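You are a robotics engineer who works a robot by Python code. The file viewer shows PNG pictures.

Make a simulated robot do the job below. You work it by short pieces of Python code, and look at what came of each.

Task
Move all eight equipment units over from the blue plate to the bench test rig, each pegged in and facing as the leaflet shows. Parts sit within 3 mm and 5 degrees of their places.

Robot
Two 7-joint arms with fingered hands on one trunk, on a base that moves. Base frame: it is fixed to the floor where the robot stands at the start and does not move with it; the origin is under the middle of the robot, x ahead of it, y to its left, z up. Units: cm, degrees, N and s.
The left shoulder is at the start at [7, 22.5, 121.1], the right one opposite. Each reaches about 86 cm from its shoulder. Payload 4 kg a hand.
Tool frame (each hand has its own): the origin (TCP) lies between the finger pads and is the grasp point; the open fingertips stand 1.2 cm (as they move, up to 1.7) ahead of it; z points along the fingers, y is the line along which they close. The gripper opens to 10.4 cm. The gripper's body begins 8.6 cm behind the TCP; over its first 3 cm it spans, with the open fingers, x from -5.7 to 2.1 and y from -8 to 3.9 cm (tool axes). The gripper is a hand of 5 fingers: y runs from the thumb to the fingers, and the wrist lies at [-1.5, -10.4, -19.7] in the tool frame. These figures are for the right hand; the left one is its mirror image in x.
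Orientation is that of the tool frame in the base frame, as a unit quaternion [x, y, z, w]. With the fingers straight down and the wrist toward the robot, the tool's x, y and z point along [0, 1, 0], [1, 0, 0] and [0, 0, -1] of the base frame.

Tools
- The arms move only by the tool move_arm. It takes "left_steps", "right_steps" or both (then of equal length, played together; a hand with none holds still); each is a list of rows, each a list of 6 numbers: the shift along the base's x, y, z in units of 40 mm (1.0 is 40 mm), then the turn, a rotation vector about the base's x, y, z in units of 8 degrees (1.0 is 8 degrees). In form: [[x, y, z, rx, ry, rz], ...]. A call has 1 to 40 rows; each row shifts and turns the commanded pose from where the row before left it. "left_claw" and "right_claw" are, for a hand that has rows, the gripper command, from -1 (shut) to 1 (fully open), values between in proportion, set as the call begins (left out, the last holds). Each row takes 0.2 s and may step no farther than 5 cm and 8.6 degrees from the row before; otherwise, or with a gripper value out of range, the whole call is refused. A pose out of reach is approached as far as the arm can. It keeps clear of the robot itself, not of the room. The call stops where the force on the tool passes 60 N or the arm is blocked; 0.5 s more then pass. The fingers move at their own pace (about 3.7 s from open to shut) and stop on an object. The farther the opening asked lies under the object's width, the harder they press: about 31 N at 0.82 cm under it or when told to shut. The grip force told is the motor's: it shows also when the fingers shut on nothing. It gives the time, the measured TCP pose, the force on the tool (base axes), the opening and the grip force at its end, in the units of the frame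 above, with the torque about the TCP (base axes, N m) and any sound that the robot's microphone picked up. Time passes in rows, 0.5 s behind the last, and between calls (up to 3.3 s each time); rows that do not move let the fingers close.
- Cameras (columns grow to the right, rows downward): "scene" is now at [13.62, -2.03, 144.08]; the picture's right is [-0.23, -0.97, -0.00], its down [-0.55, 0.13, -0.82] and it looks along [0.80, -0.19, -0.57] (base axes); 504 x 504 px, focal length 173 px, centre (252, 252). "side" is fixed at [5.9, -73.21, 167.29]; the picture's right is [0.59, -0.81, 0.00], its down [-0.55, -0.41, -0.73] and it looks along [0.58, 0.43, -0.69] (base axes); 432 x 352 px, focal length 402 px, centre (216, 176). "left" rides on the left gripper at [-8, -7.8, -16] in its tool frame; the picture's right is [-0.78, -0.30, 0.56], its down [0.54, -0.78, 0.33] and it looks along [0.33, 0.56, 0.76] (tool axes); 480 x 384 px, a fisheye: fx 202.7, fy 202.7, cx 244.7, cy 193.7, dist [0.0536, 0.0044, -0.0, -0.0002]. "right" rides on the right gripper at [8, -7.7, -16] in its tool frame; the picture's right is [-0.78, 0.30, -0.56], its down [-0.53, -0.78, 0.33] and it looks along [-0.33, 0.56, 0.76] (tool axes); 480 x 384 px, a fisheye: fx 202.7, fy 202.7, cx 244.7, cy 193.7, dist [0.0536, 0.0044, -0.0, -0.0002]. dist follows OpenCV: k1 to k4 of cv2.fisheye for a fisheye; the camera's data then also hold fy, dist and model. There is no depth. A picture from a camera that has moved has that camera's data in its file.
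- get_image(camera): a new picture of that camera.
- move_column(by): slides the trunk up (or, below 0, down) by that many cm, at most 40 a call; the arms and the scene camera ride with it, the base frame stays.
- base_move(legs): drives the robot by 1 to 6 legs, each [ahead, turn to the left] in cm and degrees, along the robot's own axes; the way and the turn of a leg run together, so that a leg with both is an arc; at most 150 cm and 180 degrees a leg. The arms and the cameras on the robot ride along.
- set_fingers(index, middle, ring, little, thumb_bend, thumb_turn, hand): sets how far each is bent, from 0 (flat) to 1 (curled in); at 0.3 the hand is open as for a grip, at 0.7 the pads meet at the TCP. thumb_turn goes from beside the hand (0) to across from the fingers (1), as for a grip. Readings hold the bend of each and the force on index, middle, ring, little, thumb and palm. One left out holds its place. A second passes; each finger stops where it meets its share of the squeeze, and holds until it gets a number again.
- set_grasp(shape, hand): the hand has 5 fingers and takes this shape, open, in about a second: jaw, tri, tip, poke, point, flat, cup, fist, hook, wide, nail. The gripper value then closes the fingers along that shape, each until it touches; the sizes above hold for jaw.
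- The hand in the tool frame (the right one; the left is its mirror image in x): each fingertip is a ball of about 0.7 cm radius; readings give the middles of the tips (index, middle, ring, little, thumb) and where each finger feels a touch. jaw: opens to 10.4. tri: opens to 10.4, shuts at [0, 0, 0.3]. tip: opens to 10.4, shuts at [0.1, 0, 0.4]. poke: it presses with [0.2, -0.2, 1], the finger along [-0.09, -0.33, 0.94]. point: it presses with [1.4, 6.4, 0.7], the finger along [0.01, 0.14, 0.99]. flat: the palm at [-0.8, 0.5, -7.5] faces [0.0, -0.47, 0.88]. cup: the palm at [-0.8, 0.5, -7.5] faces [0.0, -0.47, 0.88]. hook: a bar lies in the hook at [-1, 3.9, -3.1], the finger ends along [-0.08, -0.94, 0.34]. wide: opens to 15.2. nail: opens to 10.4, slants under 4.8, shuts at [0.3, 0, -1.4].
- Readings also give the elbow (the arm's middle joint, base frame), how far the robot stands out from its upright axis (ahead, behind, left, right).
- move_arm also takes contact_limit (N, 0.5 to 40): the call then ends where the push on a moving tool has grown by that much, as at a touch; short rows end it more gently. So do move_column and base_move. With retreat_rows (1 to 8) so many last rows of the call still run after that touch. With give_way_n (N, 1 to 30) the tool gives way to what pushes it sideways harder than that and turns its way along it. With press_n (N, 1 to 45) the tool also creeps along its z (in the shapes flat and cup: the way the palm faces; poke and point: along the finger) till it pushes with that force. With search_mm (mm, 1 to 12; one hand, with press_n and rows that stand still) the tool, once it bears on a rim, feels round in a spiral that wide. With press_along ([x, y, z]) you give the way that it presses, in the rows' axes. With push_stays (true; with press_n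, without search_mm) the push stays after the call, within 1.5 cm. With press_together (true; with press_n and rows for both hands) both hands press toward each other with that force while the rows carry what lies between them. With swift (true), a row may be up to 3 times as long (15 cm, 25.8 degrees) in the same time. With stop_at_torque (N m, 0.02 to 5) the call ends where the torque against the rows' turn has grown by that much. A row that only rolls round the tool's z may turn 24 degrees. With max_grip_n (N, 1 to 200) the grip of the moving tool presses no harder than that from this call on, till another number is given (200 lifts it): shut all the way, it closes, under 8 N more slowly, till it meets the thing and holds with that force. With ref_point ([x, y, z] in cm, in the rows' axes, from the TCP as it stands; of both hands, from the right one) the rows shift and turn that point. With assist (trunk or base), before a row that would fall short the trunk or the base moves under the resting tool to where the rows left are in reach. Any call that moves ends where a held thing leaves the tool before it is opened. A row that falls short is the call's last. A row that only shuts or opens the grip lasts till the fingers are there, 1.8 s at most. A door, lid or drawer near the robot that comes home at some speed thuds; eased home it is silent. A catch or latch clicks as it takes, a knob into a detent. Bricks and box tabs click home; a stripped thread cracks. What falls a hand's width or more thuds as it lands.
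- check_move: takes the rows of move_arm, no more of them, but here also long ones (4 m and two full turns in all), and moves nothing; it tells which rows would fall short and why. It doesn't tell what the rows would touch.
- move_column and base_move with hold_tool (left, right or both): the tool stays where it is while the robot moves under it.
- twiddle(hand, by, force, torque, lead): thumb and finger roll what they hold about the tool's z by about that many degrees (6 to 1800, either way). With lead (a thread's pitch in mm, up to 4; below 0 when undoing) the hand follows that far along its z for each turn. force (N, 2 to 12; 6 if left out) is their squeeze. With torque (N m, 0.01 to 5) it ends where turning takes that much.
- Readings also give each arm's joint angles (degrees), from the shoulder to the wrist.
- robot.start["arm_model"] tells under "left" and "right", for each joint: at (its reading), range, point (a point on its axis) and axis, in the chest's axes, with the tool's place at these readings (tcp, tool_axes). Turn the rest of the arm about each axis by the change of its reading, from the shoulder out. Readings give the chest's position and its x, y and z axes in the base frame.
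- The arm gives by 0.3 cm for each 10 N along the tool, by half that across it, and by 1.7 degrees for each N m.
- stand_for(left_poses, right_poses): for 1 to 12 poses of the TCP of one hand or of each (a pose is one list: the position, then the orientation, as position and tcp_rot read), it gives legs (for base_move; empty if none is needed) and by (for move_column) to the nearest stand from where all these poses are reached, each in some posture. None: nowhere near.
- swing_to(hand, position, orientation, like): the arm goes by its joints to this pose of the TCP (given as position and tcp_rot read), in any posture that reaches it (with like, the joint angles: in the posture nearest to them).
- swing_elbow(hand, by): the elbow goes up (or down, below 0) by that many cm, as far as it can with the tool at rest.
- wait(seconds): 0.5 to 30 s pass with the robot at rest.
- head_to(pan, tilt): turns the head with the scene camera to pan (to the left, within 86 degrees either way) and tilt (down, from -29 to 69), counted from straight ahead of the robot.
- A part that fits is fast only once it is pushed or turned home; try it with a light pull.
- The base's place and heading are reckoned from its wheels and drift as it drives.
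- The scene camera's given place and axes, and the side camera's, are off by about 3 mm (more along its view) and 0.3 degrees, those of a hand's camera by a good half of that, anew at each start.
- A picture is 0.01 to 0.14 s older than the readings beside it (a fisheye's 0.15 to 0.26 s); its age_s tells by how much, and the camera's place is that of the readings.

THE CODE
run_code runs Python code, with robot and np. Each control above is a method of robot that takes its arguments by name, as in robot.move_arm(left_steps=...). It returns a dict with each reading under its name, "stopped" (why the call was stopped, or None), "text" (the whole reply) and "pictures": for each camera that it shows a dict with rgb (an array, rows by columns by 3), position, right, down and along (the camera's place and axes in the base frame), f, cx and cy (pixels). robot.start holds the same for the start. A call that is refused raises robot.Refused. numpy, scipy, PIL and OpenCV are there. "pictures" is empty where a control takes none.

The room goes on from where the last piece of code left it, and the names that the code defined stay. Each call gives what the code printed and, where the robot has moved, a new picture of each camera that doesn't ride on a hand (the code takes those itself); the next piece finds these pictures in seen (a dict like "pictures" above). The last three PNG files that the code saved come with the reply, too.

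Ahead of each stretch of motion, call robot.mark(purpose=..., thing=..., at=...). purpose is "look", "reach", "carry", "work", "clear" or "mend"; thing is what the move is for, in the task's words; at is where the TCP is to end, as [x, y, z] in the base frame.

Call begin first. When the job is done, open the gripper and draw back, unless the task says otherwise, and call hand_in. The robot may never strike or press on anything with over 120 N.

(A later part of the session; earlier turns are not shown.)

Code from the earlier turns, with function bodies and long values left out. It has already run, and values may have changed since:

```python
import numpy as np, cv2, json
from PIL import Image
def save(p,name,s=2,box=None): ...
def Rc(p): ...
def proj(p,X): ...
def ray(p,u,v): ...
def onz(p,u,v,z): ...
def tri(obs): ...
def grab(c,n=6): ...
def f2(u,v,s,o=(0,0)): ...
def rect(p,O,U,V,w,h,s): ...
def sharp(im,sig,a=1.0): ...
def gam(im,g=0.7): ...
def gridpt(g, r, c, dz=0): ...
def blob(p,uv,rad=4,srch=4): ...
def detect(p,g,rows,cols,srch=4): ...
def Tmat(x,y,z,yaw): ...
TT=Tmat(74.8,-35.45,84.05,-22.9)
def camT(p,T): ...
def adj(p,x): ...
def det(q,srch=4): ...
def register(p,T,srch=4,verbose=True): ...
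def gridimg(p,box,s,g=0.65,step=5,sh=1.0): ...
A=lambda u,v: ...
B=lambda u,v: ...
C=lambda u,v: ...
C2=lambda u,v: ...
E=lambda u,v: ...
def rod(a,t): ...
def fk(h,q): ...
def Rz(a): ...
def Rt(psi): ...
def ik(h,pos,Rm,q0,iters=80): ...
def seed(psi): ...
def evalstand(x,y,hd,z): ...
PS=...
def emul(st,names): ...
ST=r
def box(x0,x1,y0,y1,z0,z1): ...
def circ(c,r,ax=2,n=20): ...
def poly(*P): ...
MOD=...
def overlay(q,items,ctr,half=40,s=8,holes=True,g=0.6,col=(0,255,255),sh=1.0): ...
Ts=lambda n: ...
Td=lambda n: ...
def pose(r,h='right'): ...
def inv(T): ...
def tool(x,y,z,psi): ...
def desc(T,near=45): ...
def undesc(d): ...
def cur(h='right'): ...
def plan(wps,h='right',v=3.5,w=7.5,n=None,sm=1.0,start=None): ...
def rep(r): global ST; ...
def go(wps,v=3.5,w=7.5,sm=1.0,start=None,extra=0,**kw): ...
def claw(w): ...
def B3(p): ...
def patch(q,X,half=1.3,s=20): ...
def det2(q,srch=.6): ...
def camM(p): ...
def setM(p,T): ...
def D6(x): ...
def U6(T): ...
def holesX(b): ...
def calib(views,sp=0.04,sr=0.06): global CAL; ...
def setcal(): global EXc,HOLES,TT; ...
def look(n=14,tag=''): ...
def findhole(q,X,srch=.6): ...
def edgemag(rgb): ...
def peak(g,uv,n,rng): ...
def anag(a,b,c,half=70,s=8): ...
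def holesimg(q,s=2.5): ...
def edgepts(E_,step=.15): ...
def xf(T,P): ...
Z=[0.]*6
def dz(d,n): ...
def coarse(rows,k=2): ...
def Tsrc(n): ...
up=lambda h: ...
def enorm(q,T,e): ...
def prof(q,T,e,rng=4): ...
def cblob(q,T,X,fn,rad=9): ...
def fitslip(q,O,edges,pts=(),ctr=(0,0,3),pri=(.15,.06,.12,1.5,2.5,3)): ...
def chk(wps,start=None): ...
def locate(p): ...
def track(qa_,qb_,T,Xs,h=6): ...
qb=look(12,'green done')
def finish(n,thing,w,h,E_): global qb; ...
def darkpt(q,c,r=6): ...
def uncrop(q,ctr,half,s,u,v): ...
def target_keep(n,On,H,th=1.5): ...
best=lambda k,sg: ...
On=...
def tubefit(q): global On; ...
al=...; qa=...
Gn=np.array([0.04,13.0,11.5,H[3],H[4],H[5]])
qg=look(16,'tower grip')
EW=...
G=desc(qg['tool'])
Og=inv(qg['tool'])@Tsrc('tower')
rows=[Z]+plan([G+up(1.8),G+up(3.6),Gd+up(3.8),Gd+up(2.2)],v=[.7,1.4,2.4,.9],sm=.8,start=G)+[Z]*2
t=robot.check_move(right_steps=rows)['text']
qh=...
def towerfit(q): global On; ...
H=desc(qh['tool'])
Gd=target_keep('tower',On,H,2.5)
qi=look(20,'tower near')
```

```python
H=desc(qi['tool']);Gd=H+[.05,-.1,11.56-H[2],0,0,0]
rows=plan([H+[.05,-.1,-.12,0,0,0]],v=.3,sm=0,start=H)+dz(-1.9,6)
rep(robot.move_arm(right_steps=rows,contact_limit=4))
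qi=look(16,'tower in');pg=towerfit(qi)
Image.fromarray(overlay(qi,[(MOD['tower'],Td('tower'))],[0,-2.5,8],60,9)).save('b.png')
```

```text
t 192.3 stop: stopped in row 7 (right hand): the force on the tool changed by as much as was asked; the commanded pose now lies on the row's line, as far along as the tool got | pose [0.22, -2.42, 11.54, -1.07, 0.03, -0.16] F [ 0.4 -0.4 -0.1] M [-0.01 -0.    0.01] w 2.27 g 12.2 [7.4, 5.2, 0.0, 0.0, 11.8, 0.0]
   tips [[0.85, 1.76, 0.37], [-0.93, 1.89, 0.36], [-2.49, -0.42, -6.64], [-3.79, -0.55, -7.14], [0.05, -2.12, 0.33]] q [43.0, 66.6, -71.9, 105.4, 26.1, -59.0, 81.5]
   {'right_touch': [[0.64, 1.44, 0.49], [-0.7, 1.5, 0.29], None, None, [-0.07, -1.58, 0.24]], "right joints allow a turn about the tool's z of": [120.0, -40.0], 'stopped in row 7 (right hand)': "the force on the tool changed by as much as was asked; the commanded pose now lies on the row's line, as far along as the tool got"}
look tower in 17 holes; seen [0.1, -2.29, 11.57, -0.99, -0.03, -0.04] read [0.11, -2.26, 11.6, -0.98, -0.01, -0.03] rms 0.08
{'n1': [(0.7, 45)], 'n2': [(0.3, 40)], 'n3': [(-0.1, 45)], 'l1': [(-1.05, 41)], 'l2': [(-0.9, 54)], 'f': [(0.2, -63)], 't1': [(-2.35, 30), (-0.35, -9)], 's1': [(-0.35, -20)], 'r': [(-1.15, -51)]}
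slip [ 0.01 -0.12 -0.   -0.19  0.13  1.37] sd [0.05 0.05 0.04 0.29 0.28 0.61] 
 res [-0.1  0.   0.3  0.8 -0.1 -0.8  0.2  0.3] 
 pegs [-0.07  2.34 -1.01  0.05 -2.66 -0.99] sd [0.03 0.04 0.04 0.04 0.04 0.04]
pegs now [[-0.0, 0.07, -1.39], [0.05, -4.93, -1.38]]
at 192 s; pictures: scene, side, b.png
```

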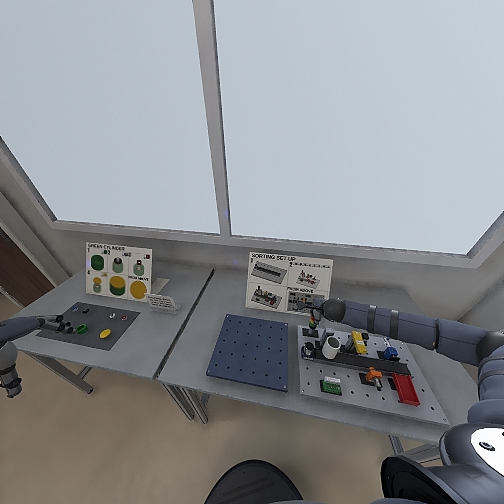

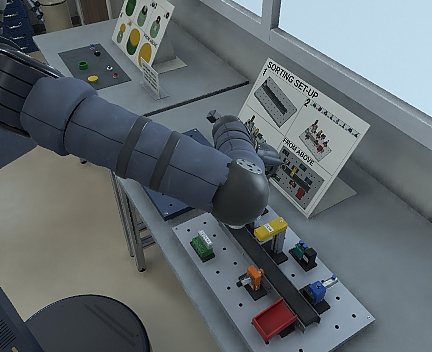

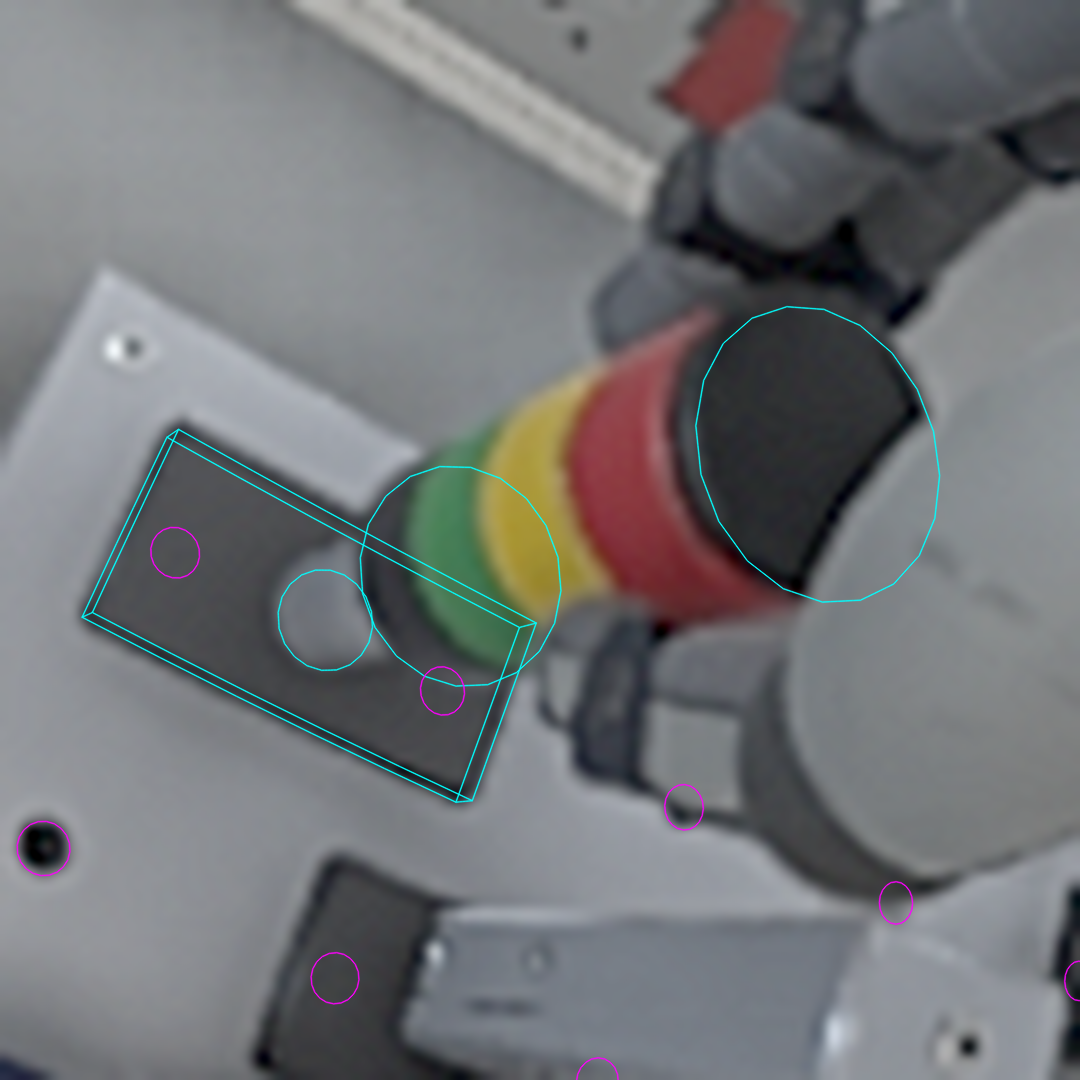

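```python
finish('tower','signal tower unit',4.8,5.5,EW)
Hb=desc(qb['tool'])
r2=plan([[-1,-5,21,0],[-18,-45,27,12]],v=[2.5,4],start=Hb)+[Z]
t=robot.check_move(right_steps=r2)['text'];print(len(r2),t[:200])
if t.startswith('every') and ST['stopped'] is None and cur()[2]>16:
    robot.mark(purpose='clear',thing='bench test rig',at=B3([-18,-45,27]))
    rep(robot.move_arm(right_steps=r2,right_claw=1))
qf=look(24,'final')
B2=box(-1.7,1.7,-3.42,3.42,0,.8)
al=[(B2+MOD[n][12:],Td(n)) for n in MOD]
Image.fromarray(overlay(qf,al,[-10,-18,4],105,6)).save('a.png')
qs=register(grab('side',4),TT);qc=register(grab('scene',4),TT)
Image.fromarray(np.hstack([overlay(qs,a_,[-10,-18,4],75,5,0,sh=0) for a_ in([],al)])).save('b.png')
Image.fromarray(np.hstack([overlay(qc,a_,[-10,-18,4],75,5,0,sh=0) for a_ in([],al)])).save('c.png')
```

```text
t 192.9 stop: None | pose [0.16, -2.41, 11.52, -1.07, -0.1, -0.35] F [-0.7 -0.6  2.3] M [-0.    0.01  0.01] w 2.27 g 11.9 [7.5, 5.7, 0.1, 0.0, 12.2, 0.1]
   tips [[0.85, 1.76, 0.37], [-0.93, 1.89, 0.36], [-2.49, -0.42, -6.64], [-3.79, -0.55, -7.14], [0.05, -2.12, 0.33]] q [42.9, 66.5, -71.9, 105.1, 25.9, -58.8, 81.5]
   {'right_touch': [[0.61, 1.43, 0.4], [-0.77, 1.43, 0.36], None, None, [0.0, -1.58, 0.27]], "right joints allow a turn about the tool's z of": [130.0, -40.0]}
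t 196.6 stop: None | pose [0.28, -2.33, 16.86, -1.07, -0.03, -0.25] F [-0.1 -0.9  0.2] M [ 0.01 -0.02  0.  ] w 4.78 g 0.1 [0.0, 0.1, 0.0, 0.0, 0.0, 0.1]
   tips [[0.88, 3.17, 0.5], [-0.91, 3.12, 0.39], [-2.48, -0.71, -5.56], [-3.64, -0.82, -6.28], [0.01, -3.22, 0.31]] q [46.4, 70.2, -68.8, 111.0, 32.0, -64.0, 77.8]
   {"right joints allow a turn about the tool's z of": [120.0, -210.0]}
look tower done 21 holes; seen [0.01, -2.34, 16.72, -1.02, -0.06, -0.15] read [0.05, -2.4, 16.86, -1.01, -0.13, -0.16] rms 0.09
n1 [(0.25, 42)]
n2 [(-0.0, 47)]
n3 [(-0.1, 46)]
l1 [(0.55, 43)]
l2 [(0.7, 53)]
f [(-0.1, -59)]
t1 [(-1.25, 31)]
s1 [(-1.35, 18), (1.0, -21)]
r [(0.4, -48)]
19 every row is in reach
right fingertips at the last pose, as now bent (base frame): [[44.0, -69.8, 110.6], [43.6, -71.6, 110.7], [39.6, -72.4, 116.7], [39.3, -73.6, 117.3], [37.6, -69.5, 110.8]]
t 200.6 stop: None | pose [-17.89, -45.07, 27.08, 11.81, -0.05, -0.1] F [ 0.5 -0.3 -0.5] M [-0.01 -0.   -0.02] w 9.65 g 0.0 [0.1, 0.0, 0.1, 0.0, 0.0, 0.0]
   tips [[0.94, 5.75, 0.32], [-0.94, 5.82, 0.37], [-2.48, -0.71, -5.56], [-3.64, -0.82, -6.28], [0.01, -6.06, 0.17]] q [5.5, 126.8, -90.4, 92.1, 53.2, 40.2, 57.2]
   {"right joints allow a turn about the tool's z of": [30.0, -360.0]}
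look final 19 holes; seen [-17.9, -45.07, 27.06, 11.72, -0.1, 0.05] read [-17.79, -45.03, 27.03, 11.72, -0.16, 0.0] rms 0.06
25 [ 0.11 -0.17 -0.22  0.09 -0.27 -0.29] 0.058
38 [ 0.07 -0.11 -0.34  0.1  -0.17  0.16] 0.086
at 204 s; pictures: scene, side, a.png, b.png, c.png
```

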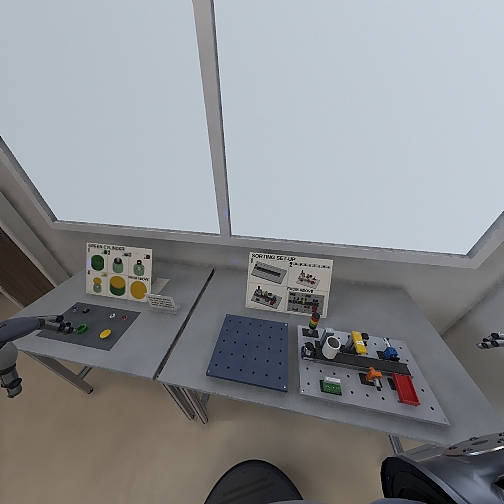

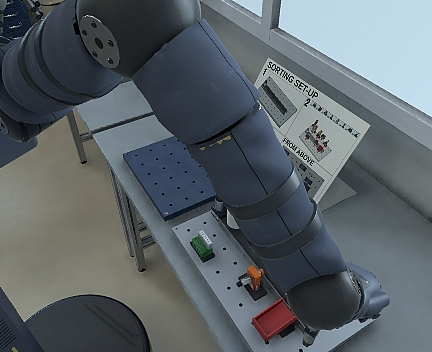

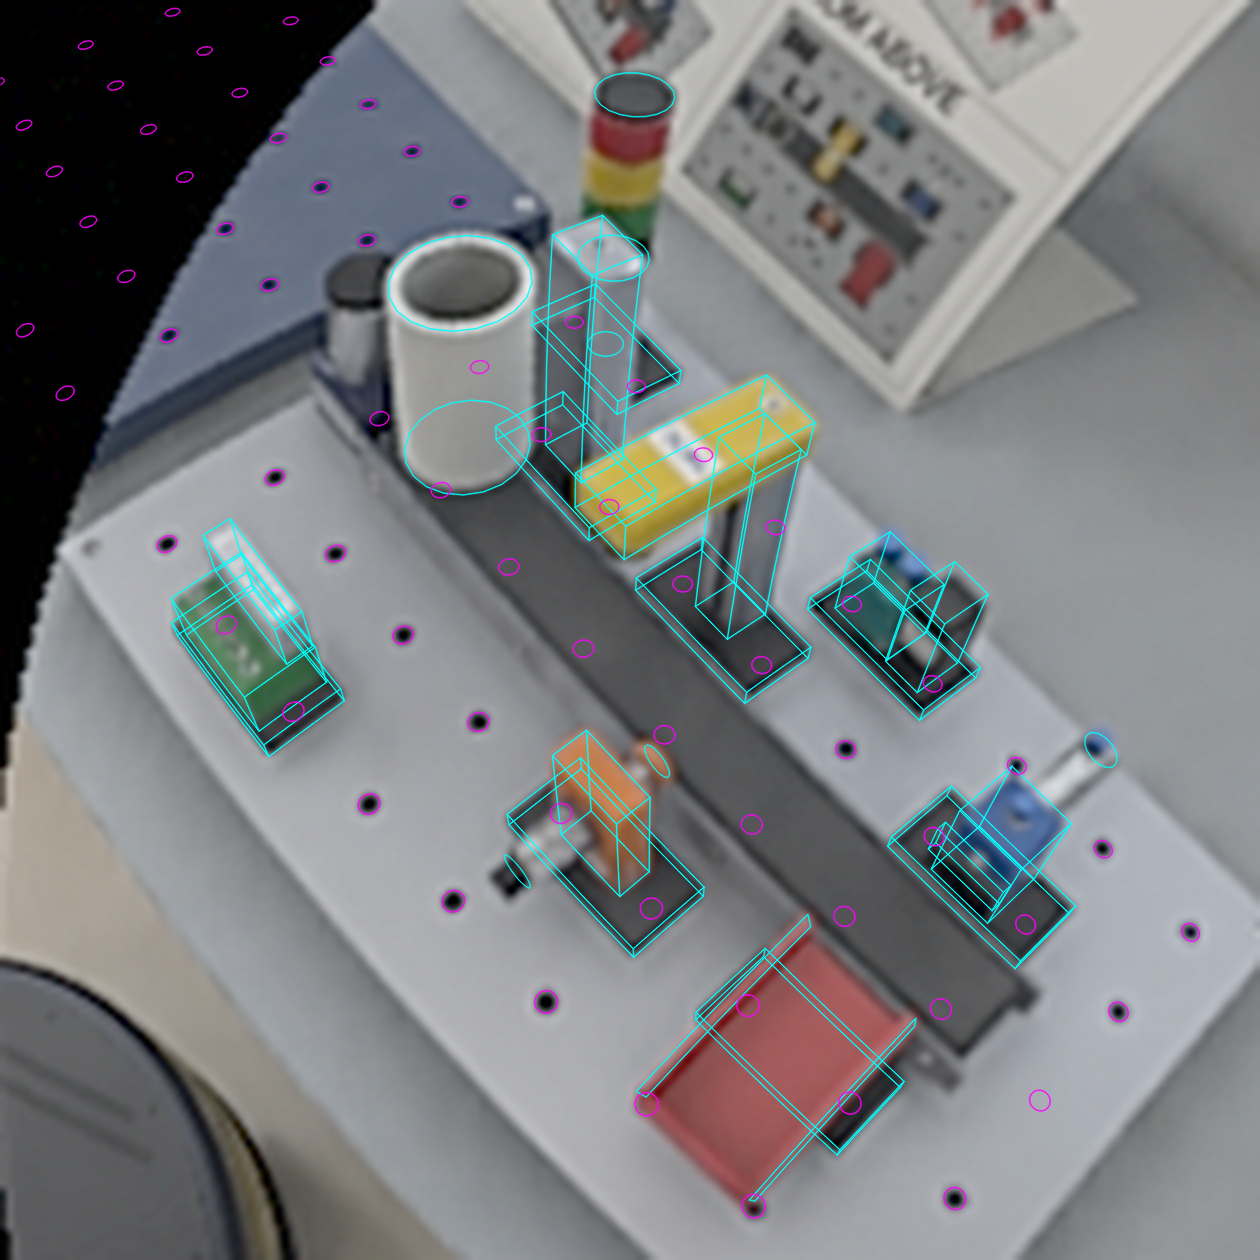

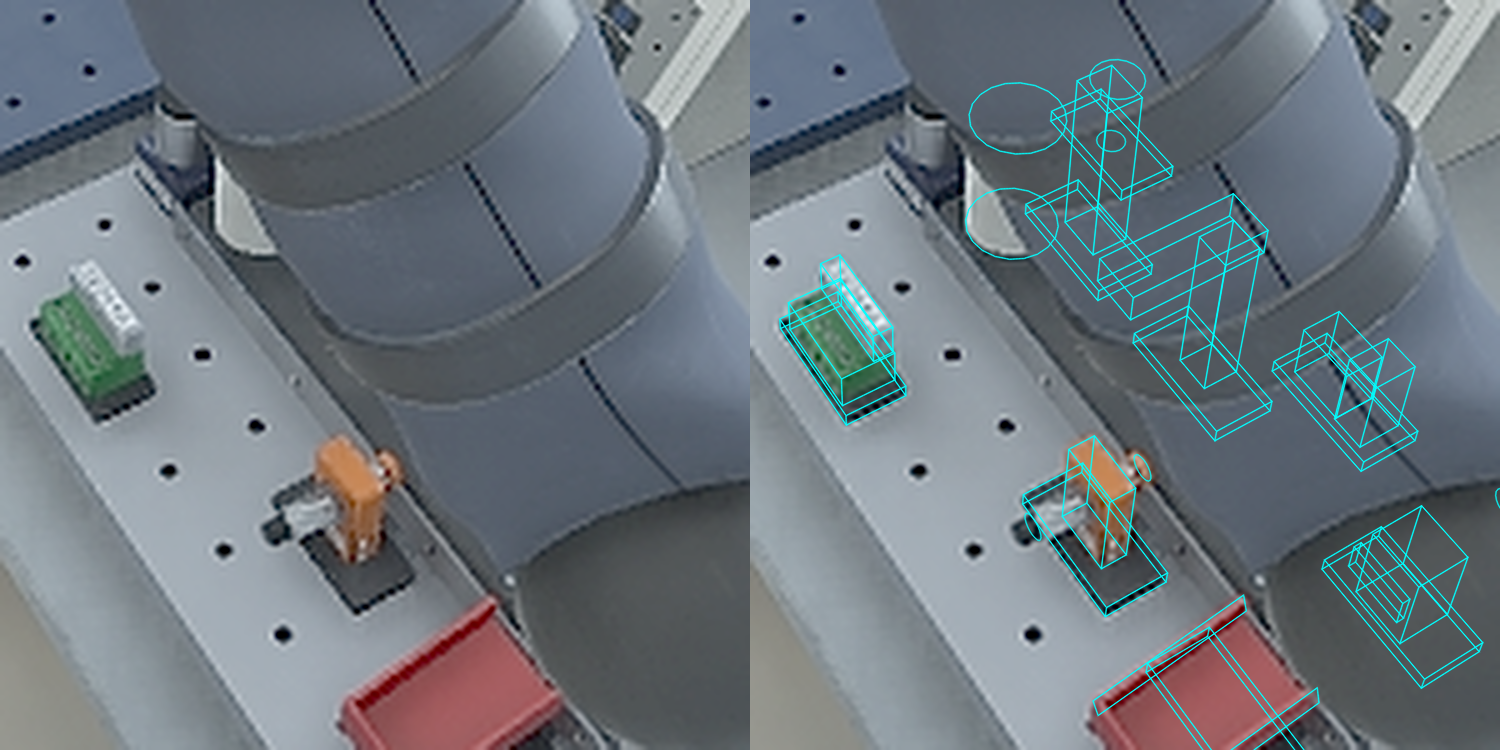

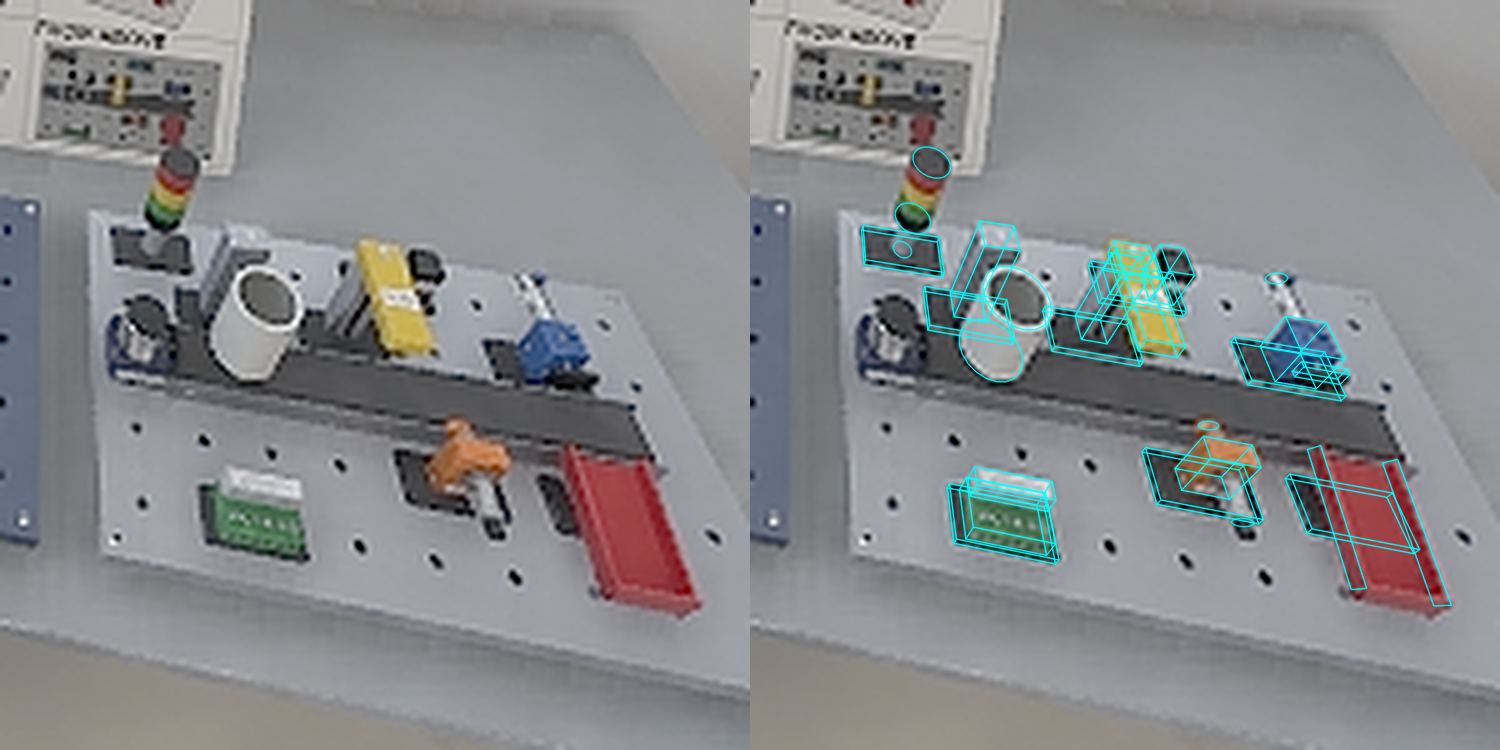

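Request:
hand_in()

```text
Handed in.
```

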